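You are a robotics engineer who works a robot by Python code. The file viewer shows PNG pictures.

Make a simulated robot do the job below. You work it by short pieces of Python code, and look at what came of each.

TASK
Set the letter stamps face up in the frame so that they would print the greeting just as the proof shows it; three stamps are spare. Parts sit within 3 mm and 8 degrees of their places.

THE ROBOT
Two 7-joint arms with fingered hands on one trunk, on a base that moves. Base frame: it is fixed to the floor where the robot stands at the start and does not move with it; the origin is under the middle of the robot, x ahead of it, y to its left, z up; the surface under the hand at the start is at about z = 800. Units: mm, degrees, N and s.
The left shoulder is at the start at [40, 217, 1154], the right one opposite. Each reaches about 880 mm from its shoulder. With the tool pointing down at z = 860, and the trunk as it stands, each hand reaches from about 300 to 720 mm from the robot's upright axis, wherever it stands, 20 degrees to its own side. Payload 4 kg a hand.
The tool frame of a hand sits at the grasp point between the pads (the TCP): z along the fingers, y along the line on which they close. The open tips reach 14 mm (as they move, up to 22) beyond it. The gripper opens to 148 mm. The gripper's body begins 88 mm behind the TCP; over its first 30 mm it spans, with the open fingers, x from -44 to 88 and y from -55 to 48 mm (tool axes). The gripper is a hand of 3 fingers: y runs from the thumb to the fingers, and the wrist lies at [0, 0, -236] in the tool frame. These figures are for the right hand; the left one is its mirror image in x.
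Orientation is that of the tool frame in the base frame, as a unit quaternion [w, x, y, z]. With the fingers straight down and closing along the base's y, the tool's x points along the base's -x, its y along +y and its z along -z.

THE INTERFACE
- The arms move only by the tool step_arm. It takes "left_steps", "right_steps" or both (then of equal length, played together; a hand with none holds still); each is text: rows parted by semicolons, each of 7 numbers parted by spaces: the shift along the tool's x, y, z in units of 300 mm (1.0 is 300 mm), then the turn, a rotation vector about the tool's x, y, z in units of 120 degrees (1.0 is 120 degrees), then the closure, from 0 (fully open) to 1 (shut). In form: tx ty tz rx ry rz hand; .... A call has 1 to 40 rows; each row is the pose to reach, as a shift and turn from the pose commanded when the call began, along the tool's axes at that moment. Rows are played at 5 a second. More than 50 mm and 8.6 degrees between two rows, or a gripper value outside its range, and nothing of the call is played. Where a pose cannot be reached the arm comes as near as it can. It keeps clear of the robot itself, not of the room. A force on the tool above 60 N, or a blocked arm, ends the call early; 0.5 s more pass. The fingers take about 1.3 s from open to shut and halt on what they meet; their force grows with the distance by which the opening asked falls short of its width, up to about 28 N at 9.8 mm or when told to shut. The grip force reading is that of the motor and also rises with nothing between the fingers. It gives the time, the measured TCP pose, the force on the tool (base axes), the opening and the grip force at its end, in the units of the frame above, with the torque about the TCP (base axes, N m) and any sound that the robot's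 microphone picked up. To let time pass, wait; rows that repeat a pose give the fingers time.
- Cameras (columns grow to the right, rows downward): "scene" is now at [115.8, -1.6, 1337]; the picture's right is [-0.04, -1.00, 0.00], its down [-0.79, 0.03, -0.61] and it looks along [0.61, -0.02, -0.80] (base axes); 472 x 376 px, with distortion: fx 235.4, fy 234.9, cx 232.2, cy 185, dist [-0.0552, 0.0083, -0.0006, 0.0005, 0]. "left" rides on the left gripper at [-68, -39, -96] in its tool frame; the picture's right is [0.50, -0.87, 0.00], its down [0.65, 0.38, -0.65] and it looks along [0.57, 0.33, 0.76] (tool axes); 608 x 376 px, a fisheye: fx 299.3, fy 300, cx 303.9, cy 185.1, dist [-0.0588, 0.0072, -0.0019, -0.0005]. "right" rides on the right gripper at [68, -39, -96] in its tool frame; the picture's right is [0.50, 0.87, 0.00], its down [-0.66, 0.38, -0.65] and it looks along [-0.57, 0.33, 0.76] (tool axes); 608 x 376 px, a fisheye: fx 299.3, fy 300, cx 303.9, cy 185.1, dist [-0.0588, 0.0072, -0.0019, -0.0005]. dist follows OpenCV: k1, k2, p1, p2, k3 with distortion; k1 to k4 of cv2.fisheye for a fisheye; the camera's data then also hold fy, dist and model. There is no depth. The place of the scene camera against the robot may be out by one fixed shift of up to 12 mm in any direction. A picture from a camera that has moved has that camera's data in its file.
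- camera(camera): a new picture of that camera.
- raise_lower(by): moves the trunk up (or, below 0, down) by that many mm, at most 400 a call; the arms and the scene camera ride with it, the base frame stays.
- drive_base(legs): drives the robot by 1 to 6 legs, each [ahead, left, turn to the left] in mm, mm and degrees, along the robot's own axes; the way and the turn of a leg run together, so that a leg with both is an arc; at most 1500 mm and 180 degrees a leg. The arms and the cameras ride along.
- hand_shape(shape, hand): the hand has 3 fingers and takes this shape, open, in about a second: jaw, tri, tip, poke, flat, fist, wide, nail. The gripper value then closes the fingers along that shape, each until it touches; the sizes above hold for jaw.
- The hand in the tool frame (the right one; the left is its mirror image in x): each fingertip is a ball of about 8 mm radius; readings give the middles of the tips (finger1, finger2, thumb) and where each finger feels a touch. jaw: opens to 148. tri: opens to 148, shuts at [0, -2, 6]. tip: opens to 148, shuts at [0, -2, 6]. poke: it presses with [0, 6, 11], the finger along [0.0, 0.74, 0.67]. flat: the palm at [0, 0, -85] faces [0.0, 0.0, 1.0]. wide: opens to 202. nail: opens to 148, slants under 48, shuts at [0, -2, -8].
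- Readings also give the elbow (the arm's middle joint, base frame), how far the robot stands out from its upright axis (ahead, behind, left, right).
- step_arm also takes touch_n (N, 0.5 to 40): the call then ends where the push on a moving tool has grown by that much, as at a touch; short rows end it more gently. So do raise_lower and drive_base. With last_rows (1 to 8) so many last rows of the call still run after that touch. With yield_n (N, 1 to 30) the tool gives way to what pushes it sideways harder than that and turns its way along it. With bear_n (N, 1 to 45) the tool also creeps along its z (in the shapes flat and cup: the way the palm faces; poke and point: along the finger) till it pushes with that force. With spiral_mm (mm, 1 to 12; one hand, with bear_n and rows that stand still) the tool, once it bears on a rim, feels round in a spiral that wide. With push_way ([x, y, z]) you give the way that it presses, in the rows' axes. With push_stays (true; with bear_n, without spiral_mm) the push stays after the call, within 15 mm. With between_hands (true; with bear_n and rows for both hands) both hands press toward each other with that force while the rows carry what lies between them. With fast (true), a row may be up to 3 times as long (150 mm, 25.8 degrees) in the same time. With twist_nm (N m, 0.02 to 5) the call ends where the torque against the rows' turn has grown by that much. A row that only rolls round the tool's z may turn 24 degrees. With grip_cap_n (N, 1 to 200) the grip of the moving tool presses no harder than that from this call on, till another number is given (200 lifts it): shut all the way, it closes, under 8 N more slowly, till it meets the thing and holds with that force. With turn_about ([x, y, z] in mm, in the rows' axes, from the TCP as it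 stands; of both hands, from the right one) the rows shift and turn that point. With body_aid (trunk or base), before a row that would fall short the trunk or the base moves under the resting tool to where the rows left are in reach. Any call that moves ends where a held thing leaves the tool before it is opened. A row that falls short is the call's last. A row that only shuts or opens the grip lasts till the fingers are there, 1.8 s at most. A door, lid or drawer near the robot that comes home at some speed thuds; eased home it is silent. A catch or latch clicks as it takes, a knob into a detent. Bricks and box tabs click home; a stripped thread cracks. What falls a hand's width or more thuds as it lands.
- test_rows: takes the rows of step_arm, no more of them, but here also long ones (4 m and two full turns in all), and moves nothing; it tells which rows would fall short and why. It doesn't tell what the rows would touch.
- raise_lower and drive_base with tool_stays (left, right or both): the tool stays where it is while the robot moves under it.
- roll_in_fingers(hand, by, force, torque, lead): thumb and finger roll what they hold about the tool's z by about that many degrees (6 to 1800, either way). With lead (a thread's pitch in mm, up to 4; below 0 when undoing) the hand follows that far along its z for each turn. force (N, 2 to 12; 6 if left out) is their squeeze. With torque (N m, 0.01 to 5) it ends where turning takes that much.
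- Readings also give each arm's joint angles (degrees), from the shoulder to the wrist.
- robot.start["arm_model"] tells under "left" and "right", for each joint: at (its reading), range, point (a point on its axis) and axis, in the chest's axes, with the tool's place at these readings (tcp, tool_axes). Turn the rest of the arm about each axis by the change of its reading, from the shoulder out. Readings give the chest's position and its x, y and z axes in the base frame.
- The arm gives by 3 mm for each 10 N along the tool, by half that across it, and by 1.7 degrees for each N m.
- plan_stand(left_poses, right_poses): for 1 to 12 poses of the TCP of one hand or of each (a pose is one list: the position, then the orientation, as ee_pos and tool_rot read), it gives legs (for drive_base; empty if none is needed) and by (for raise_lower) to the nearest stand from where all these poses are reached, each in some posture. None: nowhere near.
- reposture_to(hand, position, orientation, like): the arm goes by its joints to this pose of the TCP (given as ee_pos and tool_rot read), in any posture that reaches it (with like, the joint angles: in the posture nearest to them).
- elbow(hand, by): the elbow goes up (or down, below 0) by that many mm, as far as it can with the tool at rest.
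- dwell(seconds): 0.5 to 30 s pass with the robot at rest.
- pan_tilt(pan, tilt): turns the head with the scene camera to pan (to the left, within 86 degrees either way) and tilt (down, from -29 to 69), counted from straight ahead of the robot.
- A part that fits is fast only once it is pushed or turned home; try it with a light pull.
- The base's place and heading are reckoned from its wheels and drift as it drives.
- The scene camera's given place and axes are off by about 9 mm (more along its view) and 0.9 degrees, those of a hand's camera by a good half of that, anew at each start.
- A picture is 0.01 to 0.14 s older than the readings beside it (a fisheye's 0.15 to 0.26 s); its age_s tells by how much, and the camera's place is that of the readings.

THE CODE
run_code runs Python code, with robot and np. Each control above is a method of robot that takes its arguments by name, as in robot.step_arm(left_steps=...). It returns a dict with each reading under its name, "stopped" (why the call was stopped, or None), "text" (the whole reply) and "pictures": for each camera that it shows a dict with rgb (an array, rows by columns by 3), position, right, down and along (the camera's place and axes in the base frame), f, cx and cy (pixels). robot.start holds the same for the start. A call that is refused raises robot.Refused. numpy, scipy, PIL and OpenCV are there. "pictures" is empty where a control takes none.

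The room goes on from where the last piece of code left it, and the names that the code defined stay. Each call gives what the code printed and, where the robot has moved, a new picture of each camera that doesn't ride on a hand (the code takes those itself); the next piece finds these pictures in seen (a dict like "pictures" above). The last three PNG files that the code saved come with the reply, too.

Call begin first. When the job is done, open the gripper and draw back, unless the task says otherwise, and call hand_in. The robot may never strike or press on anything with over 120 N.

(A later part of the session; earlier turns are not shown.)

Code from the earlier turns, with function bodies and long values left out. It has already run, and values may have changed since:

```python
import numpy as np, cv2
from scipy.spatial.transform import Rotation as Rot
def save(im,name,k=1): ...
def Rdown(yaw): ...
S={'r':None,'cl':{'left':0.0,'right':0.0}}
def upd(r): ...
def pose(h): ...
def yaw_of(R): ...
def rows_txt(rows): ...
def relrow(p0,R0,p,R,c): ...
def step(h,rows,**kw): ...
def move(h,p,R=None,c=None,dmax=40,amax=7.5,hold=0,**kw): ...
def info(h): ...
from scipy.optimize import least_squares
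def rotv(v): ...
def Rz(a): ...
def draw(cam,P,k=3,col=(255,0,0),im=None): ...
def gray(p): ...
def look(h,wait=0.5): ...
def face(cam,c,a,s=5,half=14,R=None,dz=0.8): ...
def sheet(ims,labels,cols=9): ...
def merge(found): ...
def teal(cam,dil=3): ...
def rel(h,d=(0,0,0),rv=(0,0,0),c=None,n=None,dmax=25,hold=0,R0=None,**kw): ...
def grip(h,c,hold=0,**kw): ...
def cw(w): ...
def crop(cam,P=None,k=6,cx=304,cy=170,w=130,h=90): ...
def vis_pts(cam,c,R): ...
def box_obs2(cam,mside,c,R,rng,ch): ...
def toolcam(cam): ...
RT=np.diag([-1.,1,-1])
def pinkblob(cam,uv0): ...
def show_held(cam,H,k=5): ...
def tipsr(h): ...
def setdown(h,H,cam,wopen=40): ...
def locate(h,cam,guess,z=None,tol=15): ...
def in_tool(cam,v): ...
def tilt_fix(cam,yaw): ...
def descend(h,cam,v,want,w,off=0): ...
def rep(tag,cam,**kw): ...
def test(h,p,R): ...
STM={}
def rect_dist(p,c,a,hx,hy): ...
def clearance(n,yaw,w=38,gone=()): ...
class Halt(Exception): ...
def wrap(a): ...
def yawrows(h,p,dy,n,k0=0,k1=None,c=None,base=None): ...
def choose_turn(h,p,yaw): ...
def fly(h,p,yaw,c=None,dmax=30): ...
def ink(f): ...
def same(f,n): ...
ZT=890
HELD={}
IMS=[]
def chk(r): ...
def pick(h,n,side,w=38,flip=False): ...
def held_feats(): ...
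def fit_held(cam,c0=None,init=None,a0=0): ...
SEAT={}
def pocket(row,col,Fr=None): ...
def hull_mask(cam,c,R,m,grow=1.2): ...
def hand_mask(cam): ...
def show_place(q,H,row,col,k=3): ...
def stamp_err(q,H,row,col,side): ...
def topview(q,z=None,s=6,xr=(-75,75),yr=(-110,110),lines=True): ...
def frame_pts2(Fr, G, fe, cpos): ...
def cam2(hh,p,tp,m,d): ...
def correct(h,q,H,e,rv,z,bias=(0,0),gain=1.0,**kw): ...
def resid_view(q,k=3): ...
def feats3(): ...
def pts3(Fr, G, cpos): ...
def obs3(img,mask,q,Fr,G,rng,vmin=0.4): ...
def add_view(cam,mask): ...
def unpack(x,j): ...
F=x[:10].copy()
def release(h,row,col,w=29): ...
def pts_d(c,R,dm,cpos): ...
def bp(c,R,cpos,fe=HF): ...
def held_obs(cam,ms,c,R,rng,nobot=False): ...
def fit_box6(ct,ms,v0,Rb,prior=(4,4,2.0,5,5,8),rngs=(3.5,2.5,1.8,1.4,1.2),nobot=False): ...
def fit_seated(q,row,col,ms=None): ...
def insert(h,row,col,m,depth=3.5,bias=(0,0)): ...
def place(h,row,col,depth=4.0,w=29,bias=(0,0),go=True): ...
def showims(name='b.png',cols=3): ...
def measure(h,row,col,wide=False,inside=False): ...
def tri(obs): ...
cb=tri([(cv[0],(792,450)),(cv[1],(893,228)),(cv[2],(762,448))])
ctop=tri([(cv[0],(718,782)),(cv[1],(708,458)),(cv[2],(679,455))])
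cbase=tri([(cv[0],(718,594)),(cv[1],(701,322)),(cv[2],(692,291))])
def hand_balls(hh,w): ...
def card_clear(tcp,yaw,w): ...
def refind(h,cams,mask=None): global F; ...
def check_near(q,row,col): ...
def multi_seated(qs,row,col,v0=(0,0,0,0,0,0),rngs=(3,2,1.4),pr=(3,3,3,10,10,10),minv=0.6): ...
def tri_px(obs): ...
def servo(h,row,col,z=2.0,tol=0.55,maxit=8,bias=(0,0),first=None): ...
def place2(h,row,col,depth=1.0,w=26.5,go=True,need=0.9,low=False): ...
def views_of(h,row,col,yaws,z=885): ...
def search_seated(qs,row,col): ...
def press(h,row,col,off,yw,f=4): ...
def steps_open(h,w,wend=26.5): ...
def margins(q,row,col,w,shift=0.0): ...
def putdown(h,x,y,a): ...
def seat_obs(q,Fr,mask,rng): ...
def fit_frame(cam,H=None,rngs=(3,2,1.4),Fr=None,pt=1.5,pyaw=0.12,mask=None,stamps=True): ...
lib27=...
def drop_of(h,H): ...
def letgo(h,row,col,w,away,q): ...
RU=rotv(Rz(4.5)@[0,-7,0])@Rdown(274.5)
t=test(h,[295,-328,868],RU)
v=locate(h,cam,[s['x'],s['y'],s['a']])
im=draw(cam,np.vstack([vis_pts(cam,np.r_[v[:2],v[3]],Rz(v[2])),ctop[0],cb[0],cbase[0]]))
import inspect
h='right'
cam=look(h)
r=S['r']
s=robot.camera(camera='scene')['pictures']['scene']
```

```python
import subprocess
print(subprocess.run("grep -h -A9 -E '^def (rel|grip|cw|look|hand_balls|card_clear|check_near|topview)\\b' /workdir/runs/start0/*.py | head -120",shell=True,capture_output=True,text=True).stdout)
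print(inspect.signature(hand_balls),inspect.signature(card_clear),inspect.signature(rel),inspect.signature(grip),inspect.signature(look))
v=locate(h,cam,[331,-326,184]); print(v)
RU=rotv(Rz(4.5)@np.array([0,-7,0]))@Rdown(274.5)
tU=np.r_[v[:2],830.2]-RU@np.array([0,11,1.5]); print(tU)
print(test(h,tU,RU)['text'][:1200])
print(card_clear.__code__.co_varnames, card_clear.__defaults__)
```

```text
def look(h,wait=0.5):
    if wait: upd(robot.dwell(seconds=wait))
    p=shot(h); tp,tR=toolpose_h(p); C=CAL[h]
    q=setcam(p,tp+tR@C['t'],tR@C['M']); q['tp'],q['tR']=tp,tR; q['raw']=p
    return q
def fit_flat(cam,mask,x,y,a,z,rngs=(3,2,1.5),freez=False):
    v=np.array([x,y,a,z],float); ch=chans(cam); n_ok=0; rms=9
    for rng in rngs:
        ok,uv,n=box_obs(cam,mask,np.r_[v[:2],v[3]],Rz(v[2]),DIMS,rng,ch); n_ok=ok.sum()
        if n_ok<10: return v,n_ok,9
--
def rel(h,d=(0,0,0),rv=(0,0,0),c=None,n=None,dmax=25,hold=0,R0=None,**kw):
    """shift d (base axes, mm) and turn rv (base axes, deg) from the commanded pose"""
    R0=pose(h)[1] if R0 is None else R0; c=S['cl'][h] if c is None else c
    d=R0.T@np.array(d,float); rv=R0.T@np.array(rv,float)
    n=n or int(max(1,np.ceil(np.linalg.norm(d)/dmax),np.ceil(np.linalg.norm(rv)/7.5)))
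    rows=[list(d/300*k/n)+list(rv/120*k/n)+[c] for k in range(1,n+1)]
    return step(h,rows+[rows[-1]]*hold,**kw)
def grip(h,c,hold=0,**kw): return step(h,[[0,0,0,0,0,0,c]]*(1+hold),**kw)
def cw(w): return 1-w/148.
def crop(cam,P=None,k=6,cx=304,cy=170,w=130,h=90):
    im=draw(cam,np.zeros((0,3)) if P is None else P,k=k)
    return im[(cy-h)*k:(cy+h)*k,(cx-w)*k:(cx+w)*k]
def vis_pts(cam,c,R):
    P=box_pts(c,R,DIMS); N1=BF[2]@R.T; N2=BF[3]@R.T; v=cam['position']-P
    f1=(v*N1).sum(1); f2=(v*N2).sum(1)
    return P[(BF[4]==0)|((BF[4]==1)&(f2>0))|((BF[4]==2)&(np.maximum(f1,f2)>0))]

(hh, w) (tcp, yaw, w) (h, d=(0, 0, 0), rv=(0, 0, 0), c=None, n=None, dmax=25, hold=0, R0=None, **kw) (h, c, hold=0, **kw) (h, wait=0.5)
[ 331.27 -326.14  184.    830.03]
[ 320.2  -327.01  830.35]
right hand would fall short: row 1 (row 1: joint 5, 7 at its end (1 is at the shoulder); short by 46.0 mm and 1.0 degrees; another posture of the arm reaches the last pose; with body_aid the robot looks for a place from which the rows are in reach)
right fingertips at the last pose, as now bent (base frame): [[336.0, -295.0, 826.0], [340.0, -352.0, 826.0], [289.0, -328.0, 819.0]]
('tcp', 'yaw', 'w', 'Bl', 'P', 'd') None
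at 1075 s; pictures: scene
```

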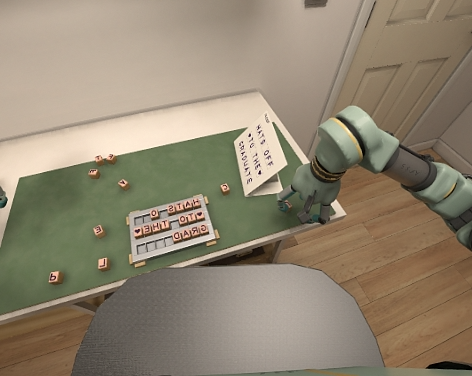

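```python
am=robot.start['arm_model']['right']
print(am if len(str(am))<3000 else str(am)[:3000])
p0,R0=pose(h)
for nm,p,R in [('up',p0+[0,0,40],R0),('back',p0+[-30,0,0],R0),('fwd',p0+[20,0,0],R0),('down',p0+[0,0,-15],R0),('yaw-20',p0,Rz(-20)@R0),('yaw+20',p0,Rz(20)@R0)]:
    print(nm,test(h,p,R)['text'][:260].replace('\n',' | '))
print(hand_balls('right',40))
```

```text
{'at': [102.35, 19.75, -73.85, 113.65, -117.9, 130.0, 140.81], 'range': [[-66.0, 170.0], [-23.0, 147.0], [-147.0, 147.0], [2.0, 144.0], [-164.0, 164.0], [-164.0, 164.0], [-172.0, 172.0]], 'point': [[34.8, -147.7, 0.8], [34.8, -217.9, 0.7], [135.5, -254.9, 23.2], [378.0, -314.2, 86.0], [394.4, -227.0, 116.4], [369.1, -45.1, 160.3], [369.6, -45.0, 105.3]], 'axis': [[0.0, -1.0, -0.0012], [0.2183, 0.0011, -0.9759], [0.9185, -0.3382, 0.2051], [-0.3014, -0.2629, 0.9165], [-0.134, 0.9634, 0.2323], [-0.6673, 0.548, -0.5044], [0.0076, 0.0015, -1.0]], 'slides': [False, False, False, False, False, False, False], 'tcp': [370.9, -44.7, -75.4], 'tool_axes': [[-1.0, 0.0, -0.0076], [0.0, 1.0, 0.0015], [0.0076, 0.0015, -1.0]]}
up every row is in reach | right fingertips at the last pose, as now bent (base frame): [[310.0, -297.0, 904.0], [315.0, -354.0, 904.0], [263.0, -330.0, 898.0]]
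back right hand would fall short: row 1 (row 1: joint 5, 7 at its end (1 is at the shoulder); short by 30.0 mm and 1.0 degrees; another posture of the arm reaches the last pose; with body_aid the robot looks for a place from which the rows are in reach) | right finge
fwd every row is in reach | right fingertips at the last pose, as now bent (base frame): [[331.0, -297.0, 864.0], [335.0, -354.0, 864.0], [283.0, -330.0, 858.0]]
down right hand would fall short: row 1 (row 1: joint 5, 7 at its end (1 is at the shoulder); short by 16.0 mm and 1.0 degrees; another posture of the arm reaches the last pose; with body_aid the robot looks for a place from which the rows are in reach) | right finge
yaw-20 right hand would fall short: row 1, 2 (row 1: joint 5, 7 at its end (1 is at the shoulder); short by 2.0 mm and 10.0 degrees; another posture of the arm reaches the last pose; with body_aid the robot looks for a place from which the rows are in reach) | right fi
yaw+20 every row is in reach | right fingertips at the last pose, as now bent (base frame): [[299.0, -294.0, 864.0], [323.0, -346.0, 864.0], [266.0, -341.0, 858.0]]
[[  24.25   14.      6.      9.  ]
 [  26.5    15.3     2.6     9.4 ]
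 [  28.75   16.6    -0.8     9.8 ]
 [  31.     17.9    -4.2    10.2 ]
 [  33.26   19.2    -7.6    10.6 ]
 [  35.51   20.5   -11.     11.  ]
 [  35.51   20.5   -11.     11.  ]
 [  38.06   21.98  -17.2    11.4 ]
 [  40.62   23.45  -23.4    11.8 ]
 [  43.18   24.93  -29.6    12.2 ]
 [  45.73   26.4   -35.8    12.6 ]
 [  48.29   27.88  -42.     13.  ]
 [  48.29   27.88  -42.     13.  ]
 [  45.56   26.3   -51.2    13.4 ]
 [  42.83   24.73  -60.4    13.8 ]
 [  40.1    23.15  -69.6    14.2 ]
 [  37.37   21.58  -78.8    14.6 ]
 [  34.64   20.    -88.     15.  ]
 [ -24.25   14.      6.      9.  ]
 [ -26.5    15.3     2.6     9.4 ]
 [ -28.75   16.6    -0.8     9.8 ]
 [ -31.     17.9    -4.2    10.2 ]
 [ -33.26   19.2    -7.6    10.6 ]
 [ -35.51   20.5   -11.     11.  ]
 [ -35.51   20.5   -11.     11.  ]
 [ -38.06   21.98  -17.2    11.4 ]
 [ -40.62   23.45  -23.4    11.8 ]
 [ -43.18   24.93  -29.6    12.2 ]
 [ -45.73   26.4   -35.8    12.6 ]
 [ -48.29   27.88  -42.     13.  ]
 [ -48.29   27.88  -42.     13.  ]
 [ -45.56   26.3   -51.2    13.4 ]
 [ -42.83   24.73  -60.4    13.8 ]
 [ -40.1    23.15  -69.6    14.2 ]
 [ -37.37   21.58  -78.8    14.6 ]
 [ -34.64   20.    -88.     15.  ]
 [   0.    -28.      6.      9.  ]
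 [   0.    -30.6     2.6     9.4 ]
 [   0.    -33.2    -0.8     9.8 ]
 [   0.    -35.8    -4.2    10.2 ]
 [   0.    -38.4    -7.6    10.6 ]
 [   0.    -41.    -11.     11.  ]
 [   0.    -41.    -11.     11.  ]
 [   0.    -43.95  -17.2    11.4 ]
 [   0.    -46.9   -23.4    11.8 ]
 [   0.    -49.86  -29.6    12.2 ]
 [   0.    -52.81  -35.8    12.6 ]
 [   0.    -55.76  -42.     13.  ]
 [   0.    -55.76  -42.     13.  ]
 [   0.    -52.61  -51.2    13.4 ]
 [   0.    -49.46  -60.4    13.8 ]
 [   0.    -46.3   -69.6    14.2 ]
 [   0.    -43.15  -78.8    14.6 ]
 [   0.    -40.    -88.     15.  ]
 [   0.      0.   -110.     58.  ]
 [   0.      0.   -130.     58.  ]
 [   0.      0.   -160.     45.  ]
 [   0.      0.   -200.     45.  ]
 [  76.    -46.   -112.     28.  ]
 [  50.    -30.   -125.     22.  ]]
at 1075 s; pictures: scene
```

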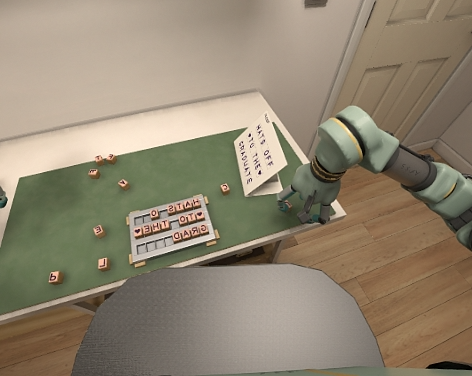

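```python
def fk(h,qd,chest=None):
    am=robot.start['arm_model'][h]; r=S['r']
    cp=np.array(r['chest position'],float) if chest is None else chest; cR=np.array(r['chest axes'],float).T
    R=np.eye(3); t=np.zeros(3); pts=[]
    for k in range(7):
        a=np.array(am['axis'][k]); p=np.array(am['point'][k]); Rk=Rot.from_rotvec(a/np.linalg.norm(a)*np.radians(qd[k]-am['at'][k])).as_matrix()
        pts.append(cp+cR@(R@p+t))
        t=R@(p-Rk@p)+t; R=R@Rk
    return cp+cR@(R@np.array(am['tcp'])+t), cR@R@np.array(am['tool_axes']).T, np.array(pts)
q0=np.array(S['r']['right_joint angles']); p,R,pts=fk('right',q0); print(p,pose(h)[0]); print(np.round(R,2)); print(pts[3],S['r']['right_elbow'])
def ik(h,p,R,q0,fix=None,chest=None):
    def f(q):
        a,B,_=fk(h,q,chest); e=np.r_[a-p,Rot.from_matrix(B@R.T).as_rotvec(degrees=True)*5]
        return np.r_[e,(q[fix[0]]-fix[1])*5] if fix else np.r_[e,(q-q0)*0.001]
    s=least_squares(f,q0); return s.x,np.abs(s.fun).max()
for dz in (0,-60):
    print('trunk',dz)
    q=q0.copy()
    for j2 in (30,40,50,60,70,80,90,100):
        q,e=ik('right',tU,RU,q,(1,j2),np.array(S['r']['chest position'])+[0,0,dz]); print(np.round(q),round(e,2),np.round(fk('right',q,np.array(S['r']['chest position'])+[0,0,dz])[2][3]))
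```

```text
[ 291.83 -330.19  871.81] [ 295.3 -329.6  868.9]
[[-0.09  0.99  0.12]
 [ 1.    0.09  0.01]
 [ 0.    0.12 -0.99]]
[  74.44 -517.29 1012.96] [76.3, -517.3, 1011.6]
trunk 0
[  39.   30.  -42.  120. -193.  154.  145.] 0.0 [  80. -458.  935.]
[  57.   40.  -68.  120. -157.  119.  183.] 0.0 [  88. -515. 1020.]
[  73.   46.  -90.  122. -140.   94.  199.] 17.56 [  80. -545. 1093.]
[  72.   52.  -90.  125. -138.   89.  199.] 40.43 [  48. -558. 1098.]
[  72.   57.  -90.  128. -137.   83.  199.] 62.81 [  14. -567. 1104.]
[  71.   63.  -90.  131. -136.   78.  198.] 84.62 [ -21. -574. 1111.]
[  70.   69.  -90.  133. -134.   73.  198.] 105.74 [ -57. -577. 1119.]
[  69.   75.  -90.  136. -133.   68.  197.] 126.0 [ -93. -576. 1129.]
trunk -60
[  48.   30.  -42.  123. -208.  180.  128.] 1.94 [ 108. -473.  912.]
[  64.   40.  -65.  123. -154.  127.  181.] 0.0 [ 103. -522.  993.]
[  82.   47.  -90.  125. -133.   98.  199.] 15.68 [  86. -550. 1076.]
[  82.   52.  -90.  127. -131.   93.  199.] 37.86 [  53. -562. 1078.]
[  81.   58.  -90.  130. -130.   88.  198.] 59.35 [  18. -572. 1079.]
[  80.   64.  -90.  133. -129.   83.  197.] 80.06 [ -19. -578. 1082.]
[  80.   70.  -90.  136. -128.   78.  196.] 99.83 [ -58. -580. 1085.]
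[  79.   76.  -90.  139. -127.   73.  195.] 118.44 [ -98. -578. 1090.]
at 1075 s; pictures: none, as the robot has not moved
```

```python
h='right'
p0,R0=pose(h)
print(test(h,[290,-335,1000],R0)['text'][:200])
move(h,[292,-332,930],R0,dmax=20); move(h,[288,-335,1000],R0,dmax=25); info(h)
def spin(h,dy,p=None):
    p=pose(h)[0] if p is None else np.array(p,float)
    rows=yawrows(h,p,dy,int(np.ceil(abs(dy)/7.5)))
    t=robot.test_rows(**{h+'_steps':rows_txt(rows)})['text']
    if 'every row is in reach' not in t: raise Halt(t[:500])
    chk(step(h,rows)); info(h)
spin(h,120); spin(h,100)
print(S['r']['right_elbow'])
```

```text
every row is in reach
right fingertips at the last pose, as now bent (base frame): [[305.0, -302.0, 995.0], [309.0, -359.0, 995.0], [258.0, -335.0, 989.0]]
right t 1076.9 pos [ 288.7 -333.  1000.9] yaw -85.1 tilt [6.6  0.93] w 49.8 gf 0.1 F [0.7, 0.2, 0.6] J [73.0, 41.4, -53.1, 129.0, -151.7, 149.9, 170.9]
right t 1080.7 pos [ 287.9 -334.2  999.4] yaw 35.0 tilt [0.11 0.03] w 49.8 gf 0.1 F [0.8, 0.0, -0.2] J [90.4, 43.7, -76.9, 123.7, -126.8, 125.7, 66.6]
right t 1083.9 pos [ 288.  -334.   999.3] yaw 134.8 tilt [-0.3  -0.12] w 49.8 gf 0.0 F [0.1, 1.2, 0.2] J [101.2, 44.2, -91.1, 123.3, -115.9, 111.6, -26.8]
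[103.0, -541.5, 1226.0]
at 1084 s; pictures: scene
```

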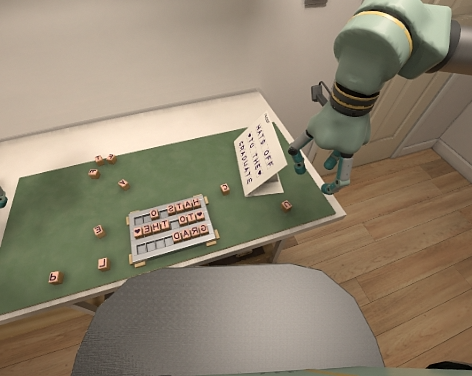

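```python
spin(h,139.5)
p0,R0=pose(h)
way=[([290,-332,930],RU),([295,-329,868],RU),(tU+[0,0,24],RU),(tU,RU)]
rows=[relrow(p0,R0,np.array(p,float),R,cw(44)) for p,R in way]
print(robot.test_rows(right_steps=rows_txt(rows))['text'])
```

```text
right t 1088.1 pos [ 288.1 -334.3  999.3] yaw -85.7 tilt [-0.08 -0.08] w 49.8 gf 0.1 F [-0.9, 0.8, -0.9] J [111.7, 43.4, -105.0, 123.5, -106.9, 98.1, -161.8]
every row is in reach
right fingertips at the last pose, as now bent (base frame): [[336.0, -296.0, 827.0], [341.0, -353.0, 827.0], [289.0, -329.0, 821.0]]
at 1088 s; pictures: scene
```

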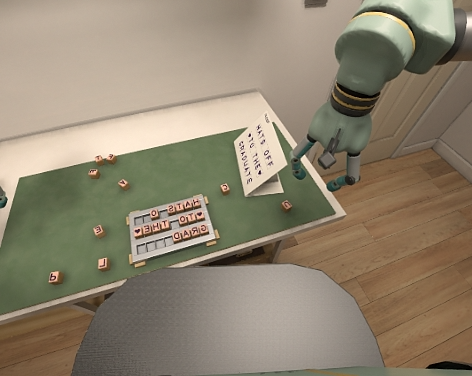

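```python
chk(move(h,[290,-332,930],RU,c=cw(42),dmax=20)); chk(move(h,[297,-329,868],RU,dmax=15)); info(h)
cam=look(h); v=locate(h,cam,[331,-326,184]); print(v)
WU=np.array([0,11,1.5])
d=np.r_[v[:2],830.2]-cam['tR']@WU+[0,0,22]-cam['tp']; print(d)
r=rel(h,d,dmax=4,touch_n=2); info(h)
cam=look(h); v=locate(h,cam,v); print(v, None if v is None else in_tool(cam,v)); save(cam['rgb'],'a.png',2)
```

```text
right t 1090.7 pos [ 297.9 -329.3  868.5] yaw -85.0 tilt [6.93 0.79] w 40.6 gf 0.0 F [0.0, 0.6, 0.6] J [94.5, 44.4, -110.6, 127.8, -128.3, 83.0, -147.7]
[ 331.51 -326.37  183.87  830.26]
[ 24.31   1.15 -15.99]
right t 1093.3 pos [ 320.6 -328.1  853.3] yaw -85.0 tilt [6.93 0.79] w 40.6 gf 0.0 F [0.2, -0.3, 0.4] J [92.4, 41.5, -110.6, 122.2, -128.0, 81.2, -149.0]
[ 330.8  -326.1   184.12  830.83] [ 0.7   8.15 22.26]
at 1094 s; pictures: scene, a.png
```

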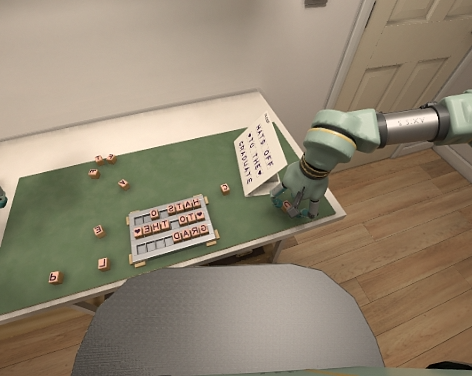

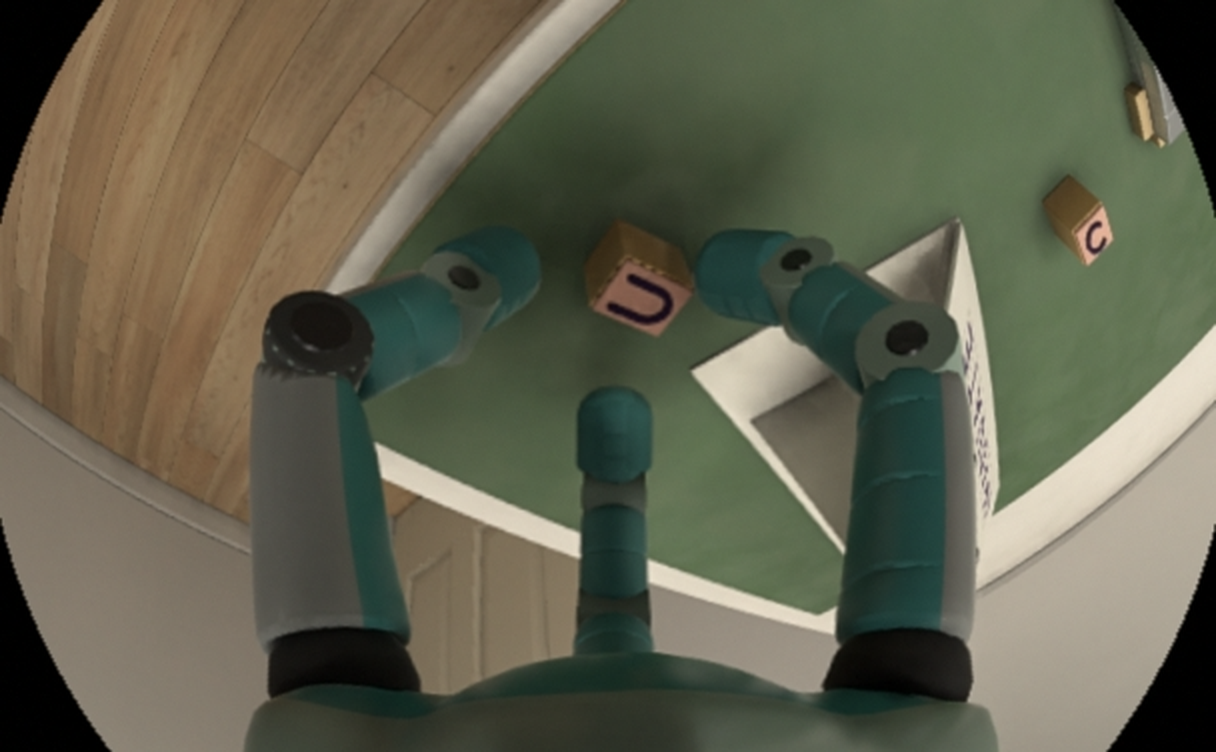

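```python
d=np.r_[v[:2],830.3]-cam['tR']@WU-cam['tp']; print(d)
r=rel(h,d,dmax=3,touch_n=2); info(h)
cam=look(h); v=locate(h,cam,v,tol=6); print(v, None if v is None else in_tool(cam,v)); save(cam['rgb'],'a.png',2)
```

```text
[ -0.37   0.74 -21.48]
right t 1095.8 pos [ 320.1 -326.1  831.1] yaw -85.0 tilt [6.93 0.79] w 40.6 gf 0.1 F [-0.5, -0.2, -0.4] J [89.8, 40.8, -111.5, 121.1, -130.3, 79.6, -147.9]
[ 330.18 -325.63  184.47  830.02] [-0.58 10.3   1.56]
at 1096 s; pictures: scene, a.png
```

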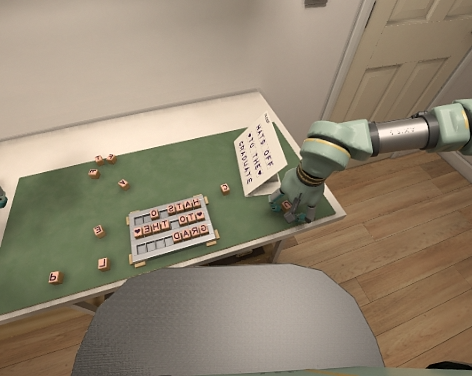

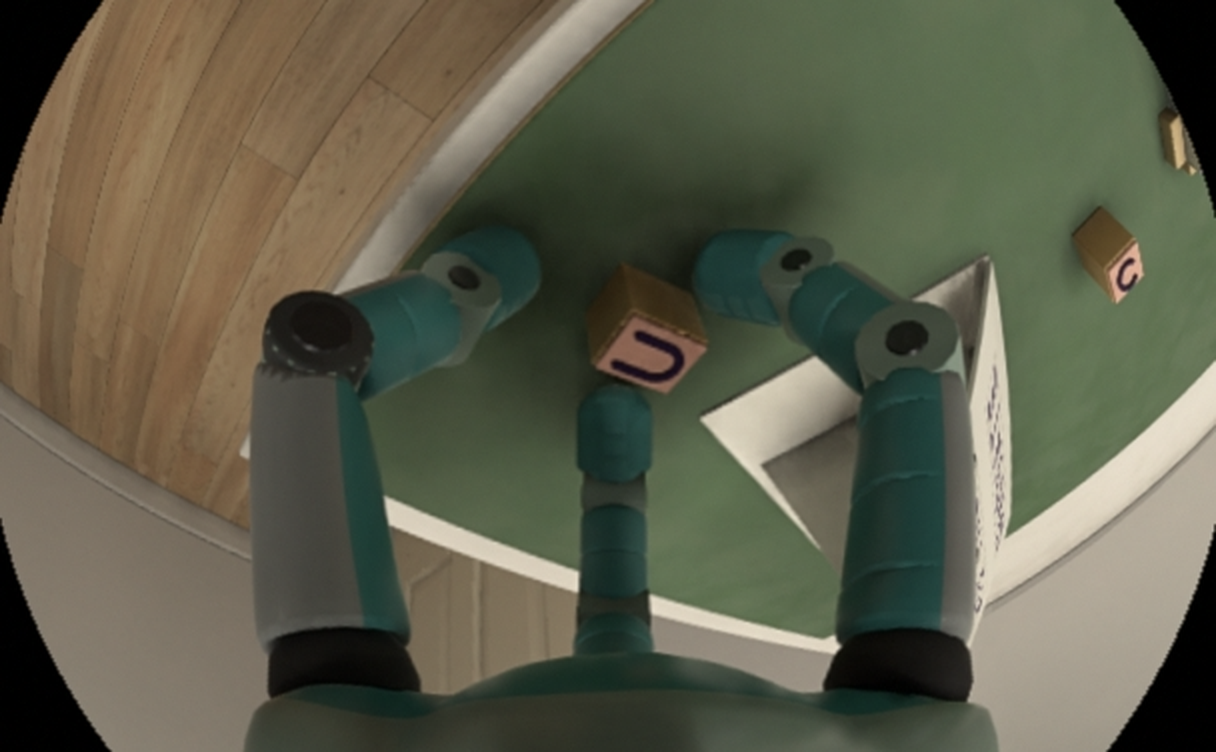

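```python
grip(h,1.0,hold=3,grip_cap_n=3); print(tipsr(h),S['r'][h+'_grip_force'],S['r'].get(h+'_touch'))
rel(h,[-2,0,12],dmax=3); info(h)
cam=look(h); H=fit_held(cam,c0=WU,a0=90); print(H['v'],H['n'],H['rms'],tipsr(h)); print((cam['tR']@H['R'])[:,2], cam['tp']+cam['tR']@H['bot'])
save(cam['rgb'],'a.png',2); save(show_held(cam,H,4),'b.png')
```

```text
[17.31 17.12  7.2 ] 2.8 [[9.5, 8.1, 6.3], [-9.6, 7.0, 6.2], [0.0, 0.4, 6.1]]
right t 1099.8 pos [ 318.8 -326.1  842. ] yaw -85.0 tilt [6.93 0.79] w 7.9 gf 3.0 F [-0.2, -0.1, 0.4] J [91.2, 41.3, -111.1, 122.2, -129.4, 80.5, -148.1]
[ 0.   11.99  2.29  6.38 -5.49 89.09] 38 0.11378368328179203 [17.16 17.12  7.2 ]
[ 0.01 -0.01  1.  ] [ 330.14 -324.59  820.13]
at 1100 s; pictures: scene, a.png, b.png
```

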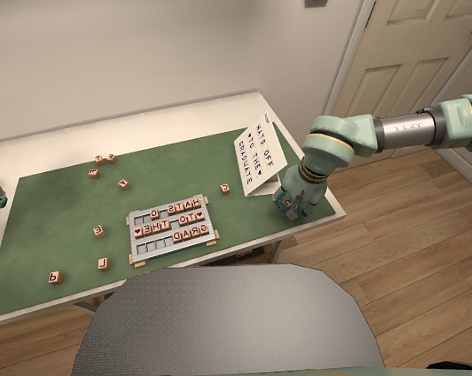

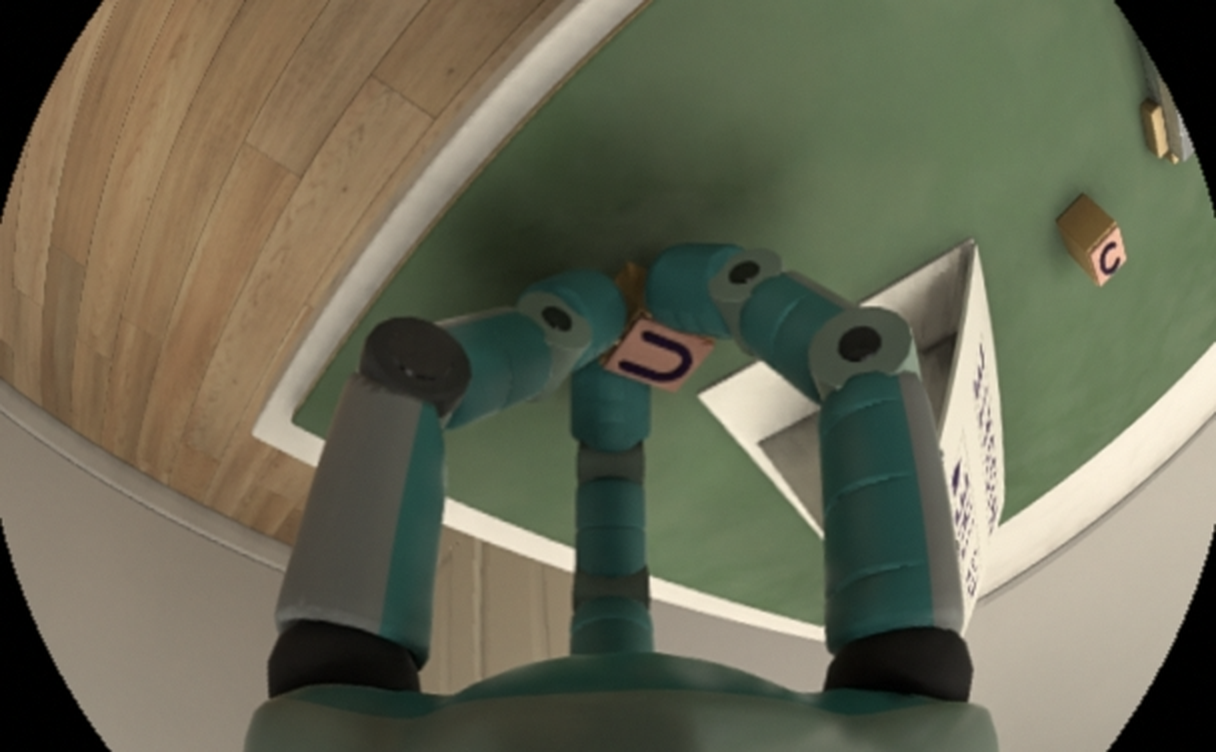

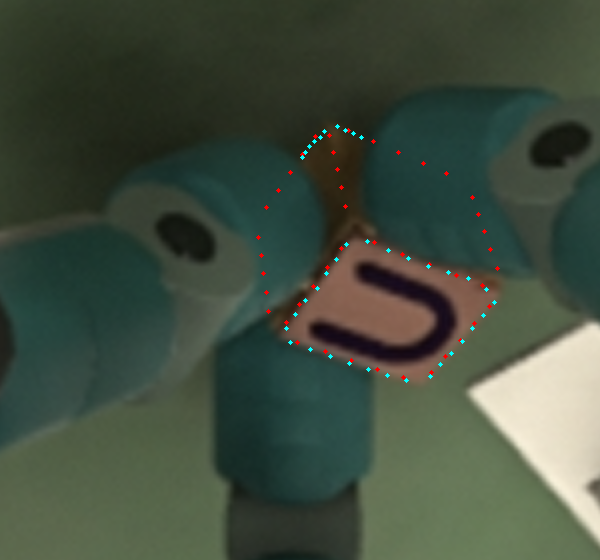

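```python
p0,R0=pose(h)
print(test(h,p0+[18,126,0],R0)['text'][:120])
chk(rel(h,[0,80,4],dmax=12)); chk(rel(h,[18,46,0],dmax=12)); info(h)
cam=look(h); H=fit_held(cam,init=H['v']); bot=cam['tp']+cam['tR']@H['bot']; print(H['v'],H['n'],(cam['tR']@H['R'])[:,2],bot)
rel(h,[0,0,809+1.0-bot[2]],dmax=3); info(h)
cam=look(h); H=fit_held(cam,init=H['v']); bot=cam['tp']+cam['tR']@H['bot']; print(H['v'],H['n'],(cam['tR']@H['R'])[:,2],bot)
save(cam['rgb'],'a.png',2)
```

```text
every row is in reach
right fingertips at the last pose, as now bent (base frame): [[343.0, -185.0, 837.0], [345.0, -215
right t 1103.6 pos [ 337.7 -200.4  846. ] yaw -85.0 tilt [6.85 0.71] w 8.5 gf 3.2 F [-0.6, -0.4, -0.8] J [89.1, 21.7, -107.6, 122.5, -133.1, 87.1, -130.8]
[ 0.08 11.97  2.16  6.41 -5.58 88.87] 39 [ 0.01 -0.01  1.  ] [ 348.48 -198.13  823.5 ]
right t 1105.4 pos [ 336.9 -199.5  832.5] yaw -85.0 tilt [6.93 0.79] w 8.5 gf 3.0 F [-0.9, -0.2, 0.4] J [87.6, 21.5, -108.6, 121.8, -134.7, 86.2, -130.4]
[ 0.13 11.94  2.09  6.2  -5.63 88.88] 37 [ 0.01 -0.01  1.  ] [ 348.08 -198.4   810.39]
at 1106 s; pictures: scene, a.png
```

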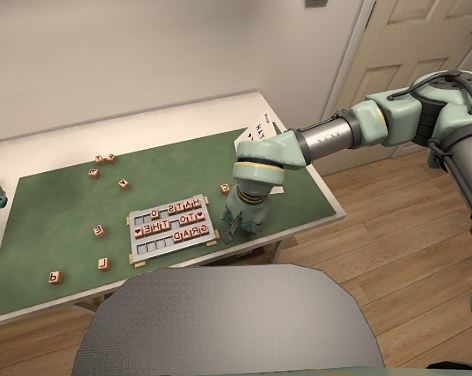

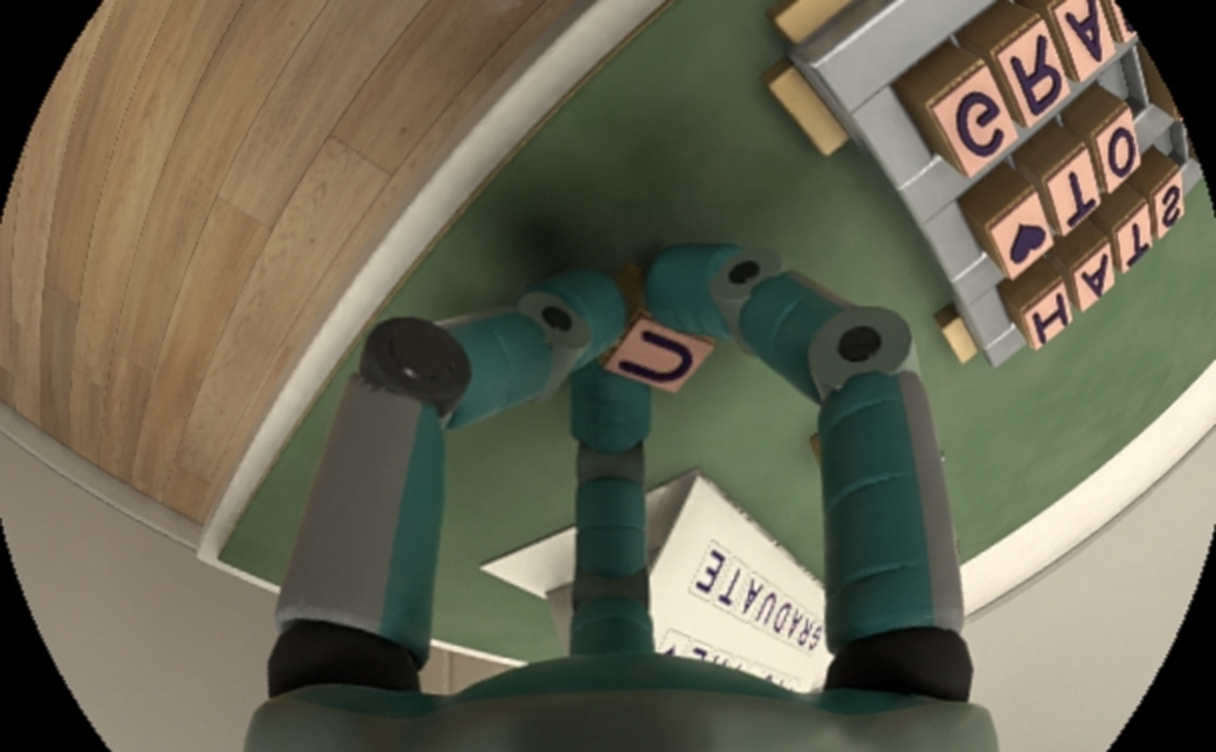

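```python
rel(h,[0,0,-1.0],dmax=1); grip(h,cw(36)); print(tipsr(h),S['r'].get(h+'_touch'))
rel(h,[0,0,26],dmax=7); grip(h,cw(56))
cam=look(h); v=locate(h,cam,[348,-198,184]); print(v)
assert v is not None
STM['U'].update(x=v[0],y=v[1],a=v[2]); STM['U'].pop('placed',None)
f=face(cam,np.r_[v[:2],v[3]],v[2]); print(same(f,'U')); save(np.hstack([f,STM['U']['face']]),'b.png',2)
p0,R0=pose(h); chk(move(h,[p0[0],p0[1],ZT+10],yaw_of(R0),dmax=15)); info(h)
try:
    cam,H=pick(h,'U','L')
finally: showims('c.png',cols=2); info(h)
```

```text
[25.96 26.64 25.7 ] None
[ 348.16 -199.04  185.52  830.48]
(0.9602693319320679, 0.4175746738910675)
right t 1111.5 pos [ 337.6 -200.1  899.9] yaw -85.1 tilt [ 0.09 -0.24] w 55.9 gf 0.0 F [0.3, -0.3, 0.3] J [95.5, 20.3, -103.7, 118.6, -119.1, 92.2, -139.2]
pick U clearance (np.float64(43.5), 'frame')
  at [ 348.13 -198.4   185.19  830.3 ] match 0.95 (turned 0.42)
  in tool [0.64 9.55 3.09] 0.5
  shut [19.05 18.92  5.9 ] 2.8
  held [-0.82 10.75  4.19  2.72  1.38 -0.89] 39 0.15 [19.05 18.92  5.9 ] 3.0
right t 1130.2 pos [ 348.4 -208.4  888.5] yaw 4.5 tilt [0.11 0.  ] w 10.6 gf 3.0 F [-0.3, -0.4, 0.1] J [75.2, 21.4, -80.5, 115.6, -143.8, 123.2, 110.2]
at 1130 s; pictures: scene, b.png, c.png
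```

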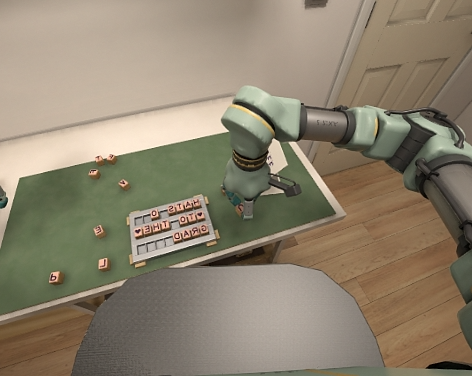

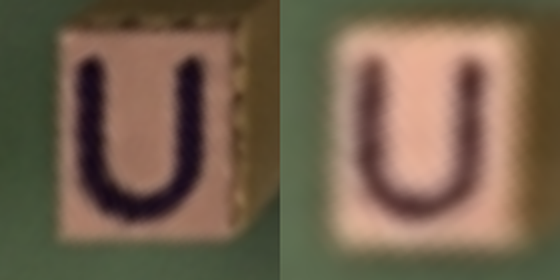

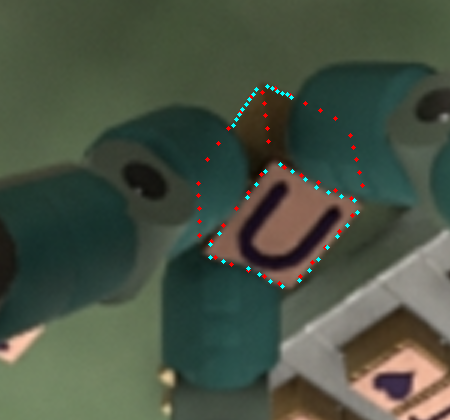

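```python
try:
    q=place2(h,2,4,depth=0.9,need=0.3)
finally: showims(cols=2); info(h)
```

```text
place U 2 4
   err [-1.4  1.4 24.1] turn [-1.6  0.7 -0.1] | held [-0.7 10.3  4.   1.7  0.5  0.2] 13 35 | frame [0.8 0.4 0.7 0.1] (100, 84) 203
   err [-0.2 -0.1 17.1] turn [0.4 0.2 0.2] | held [-0.6 10.3  4.1  1.3  0.5  0.4] 12 33 | frame [0.3 0.5 0.1 0. ] (102, 78) 200
   err [0.1 0.6 1.8] turn [-0.7  0.2 -0.8] | held [-0.5 10.3  4.   1.8  0.7 -0.6] 12 30 | frame [ 0.5  0.5 -0.3 -0. ] (96, 65) 191
   err [-0.1 -0.2  2.5] turn [-1.1  0.4 -0.3] | held [-0.5 10.4  4.   2.3  0.9 -0.1] 12 31 | frame [ 0.5  0.5  0.1 -0. ] (96, 70) 194
   err [ 0.1 -0.  -1. ] turn [-0.8  0.4 -1.2] | held [-0.3 10.3  4.1  2.1  0.9 -1.1] 0 17 | frame [ 1.1  1.5 -0.   0. ] (95, 64) 188
   force [0.11, 0.19, -0.17] moved in hand [ 0.1 -0.1  0.  -0.2 -0.  -0.9]
   margins {1: (1.4, 3.6)}
  opened 10.0->15.0 [19.6 18.1 14.7] [-0.3, -0.8, 2.1] [[10.2, 7.9, 11.1], [-10.7, 7.5, 10.0], None] drop 7.6 score 19
  wide [23.6 22.5 22.9] [0.3, -0.6, 0.7] None
  seated (array([ 0.1,  0.2, -0.2,  0.3]), 26)
  neighbours [('H18', ([-0.5, 0.1, -0.8, 0.4], 28)), ('T4', ([-0.1, -0.7, -1.6, -1.1], 26)), ('D6', ([-0.5, -0.0, -0.0, 0.4], 28))]
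right t 1150.7 pos [375.5 -14.3 889.4] yaw 171.2 tilt [-0.66 -1.1 ] w 59.3 gf 2.9 F [-0.8, 0.8, -0.3] J [93.4, -10.5, -101.7, 96.8, -115.8, 93.8, -27.3]
at 1151 s; pictures: scene, b.png
```

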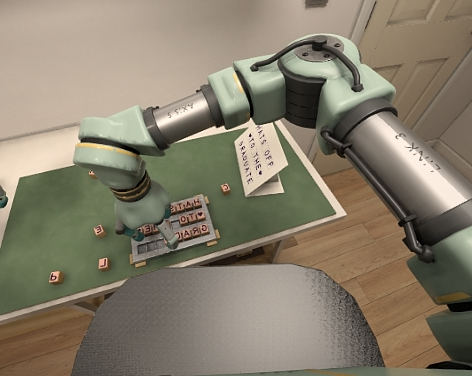

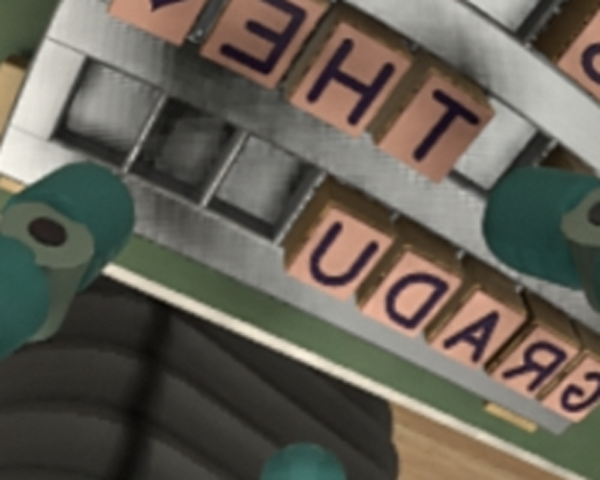

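```python
h='right'
p0,R0=pose(h); chk(move(h,[p0[0],p0[1]-20,1010],171,dmax=30)); fly(h,[300,-350,1030],171); info(h)
h='left'; info(h)
for rc in [(2,5),(2,6),(2,7),(0,6),(0,7)]:
    tcp=pocket(*rc)-Rdown(171)@np.array([0,10,25.4])
    p0,R0=pose(h)
    rows=[relrow(p0,R0,np.array([450,100,900.]),Rdown(150),0.8),relrow(p0,R0,tcp+[0,0,45],Rdown(171),0.8),relrow(p0,R0,tcp,Rdown(171),0.8)]
    print(rc,np.round(tcp),robot.test_rows(left_steps=rows_txt(rows))['text'][:300].split('\n')[0])
```

```text
right t 1155.0 pos [ 298.6 -348.9 1030. ] yaw 170.7 tilt [ 0.34 -0.03] w 56.0 gf 0.0 F [-0.2, 0.2, 0.3] J [112.6, 44.3, -100.8, 119.2, -106.8, 104.7, -65.5]
left t 1155.0 pos [519.  282.5 980. ] yaw 120.0 tilt [-0.1   0.06] w 56.8 gf 0.0 F [-0.2, -0.2, 0.3] J [78.7, 85.8, -68.9, 114.8, -129.5, 123.2, 41.2]
(2, 5) [380.   9. 850.] every row is in reach
(2, 6) [383.  30. 850.] every row is in reach
(2, 7) [387.  51. 850.] every row is in reach
(0, 6) [460.  18. 850.] every row is in reach
(0, 7) [463.  39. 850.] every row is in reach
at 1155 s; pictures: scene
```

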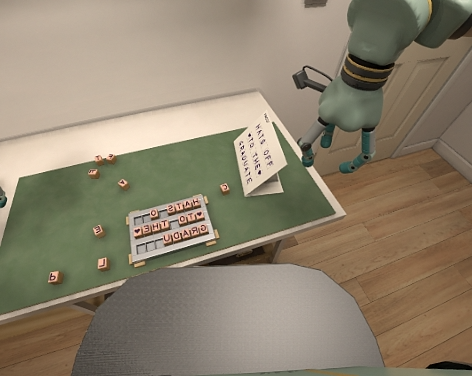

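```python
h='left'
try:
    cam,H=pick(h,'A13','L')
    q=place2(h,2,5,depth=0.9,need=0.3)
finally: showims(cols=2); info(h)
```

```text
pick A13 clearance (np.float64(59.7), 'F19')
  at [594.06  38.69 208.28 829.46] match 0.96 (turned 0.24)
  in tool [-0.    9.92  3.34] 0.0
  shut [19.68 20.33  7.21] 3.0
  held [0.99 8.86 3.41 0.33 0.4  1.62] 41 0.16 [19.14 20.08  7.12] 3.0
place A13 2 5
   err [-0.2  0.2 23.7] turn [ 0.1  0.8 -0.2] | held [ 1.2  9.   3.2  0.1  1.  -0.1] 11 35 | frame [ 0.5  0.5 -0.3  0. ] (26, 20) 53
   err [ 0.6  1.1 18.1] turn [-0.1  0.3  0.3] | held [ 1.1  9.1  3.2  0.1  0.9 -0.1] 11 36 | frame [ 0.4  0.9 -0.3 -0. ] (26, 16) 48
   err [-2.3 -0.9  2.8] turn [ 0.1 -0.2 -0.4] | held [ 1.1  9.   3.2  0.   0.7 -0.4] 12 32 | frame [-2.1  0.5  0.5  0. ] (18, 9) 35
   err [1.1 0.1 0.6] turn [ 0.1  0.  -0.3] | held [ 1.1  9.   3.2  0.2  0.8 -0.2] 12 35 | frame [-0.3  0.8 -0.2  0. ] (22, 14) 44
   err [ 1.  -0.   0.7] turn [ 0.1  0.2 -0.3] | held [ 1.1  9.   3.2  0.1  1.  -0.3] 11 32 | frame [-0.4  0.9 -0.1  0. ] (22, 11) 44
   err [0.1 0.1 2.1] turn [ 0.  -0.1 -0.3] | held [ 1.1  9.   3.2  0.2  0.7 -0.3] 12 35 | frame [-0.3 -0.1  0.1  0. ] (24, 11) 42
   err [ 0.   0.4 -1.3] turn [-0.9  0.2 -0.5] | held [ 1.2  9.   3.3  1.1  0.9 -0.5] 1 23 | frame [-0.9 -0.  -0.4  0. ] (20, 14) 40
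   force [-0.31, -0.33, 0.01] moved in hand [ 0.  -0.   0.1  1.   0.2 -0.2]
   margins {1: (0.9, 2.5)}
  opened 11.0->16.0 [17.5 18.4 16.7] [1.3, -0.9, 1.3] [[-9.8, 8.6, 10.4], [12.0, 8.7, 8.3], None] drop 7.4 score 24
  wide [22.5 23.2 23.3] [0.2, 0.5, 0.1] None
  seated (array([-0.8, -1.5, -1. , -2.3]), 21)
  neighbours [('E0', ([0.6, 0.0, -0.2, 0.7], 27)), ('H18', ([0.5, -0.2, -1.1, 0.3], 28)), ('T4', ([1.1, -0.7, -1.1, -0.9], 23)), ('U', ([0.8, -0.2, -0.9, 0.2], 28))]
left t 1189.3 pos [379.2   7.8 875.2] yaw 170.9 tilt [-0.81 -0.05] w 75.8 gf 0.1 F [0.2, 0.0, 0.3] J [61.9, 41.1, -69.1, 135.6, -152.5, 133.3, 145.4]
Traceback (most recent call last):
  File "code98", line 4, in <module>
    q=place2(h,2,5,depth=0.9,need=0.3)
Halt: seat doubtful
at 1189 s; pictures: scene, a.png, b.png
```

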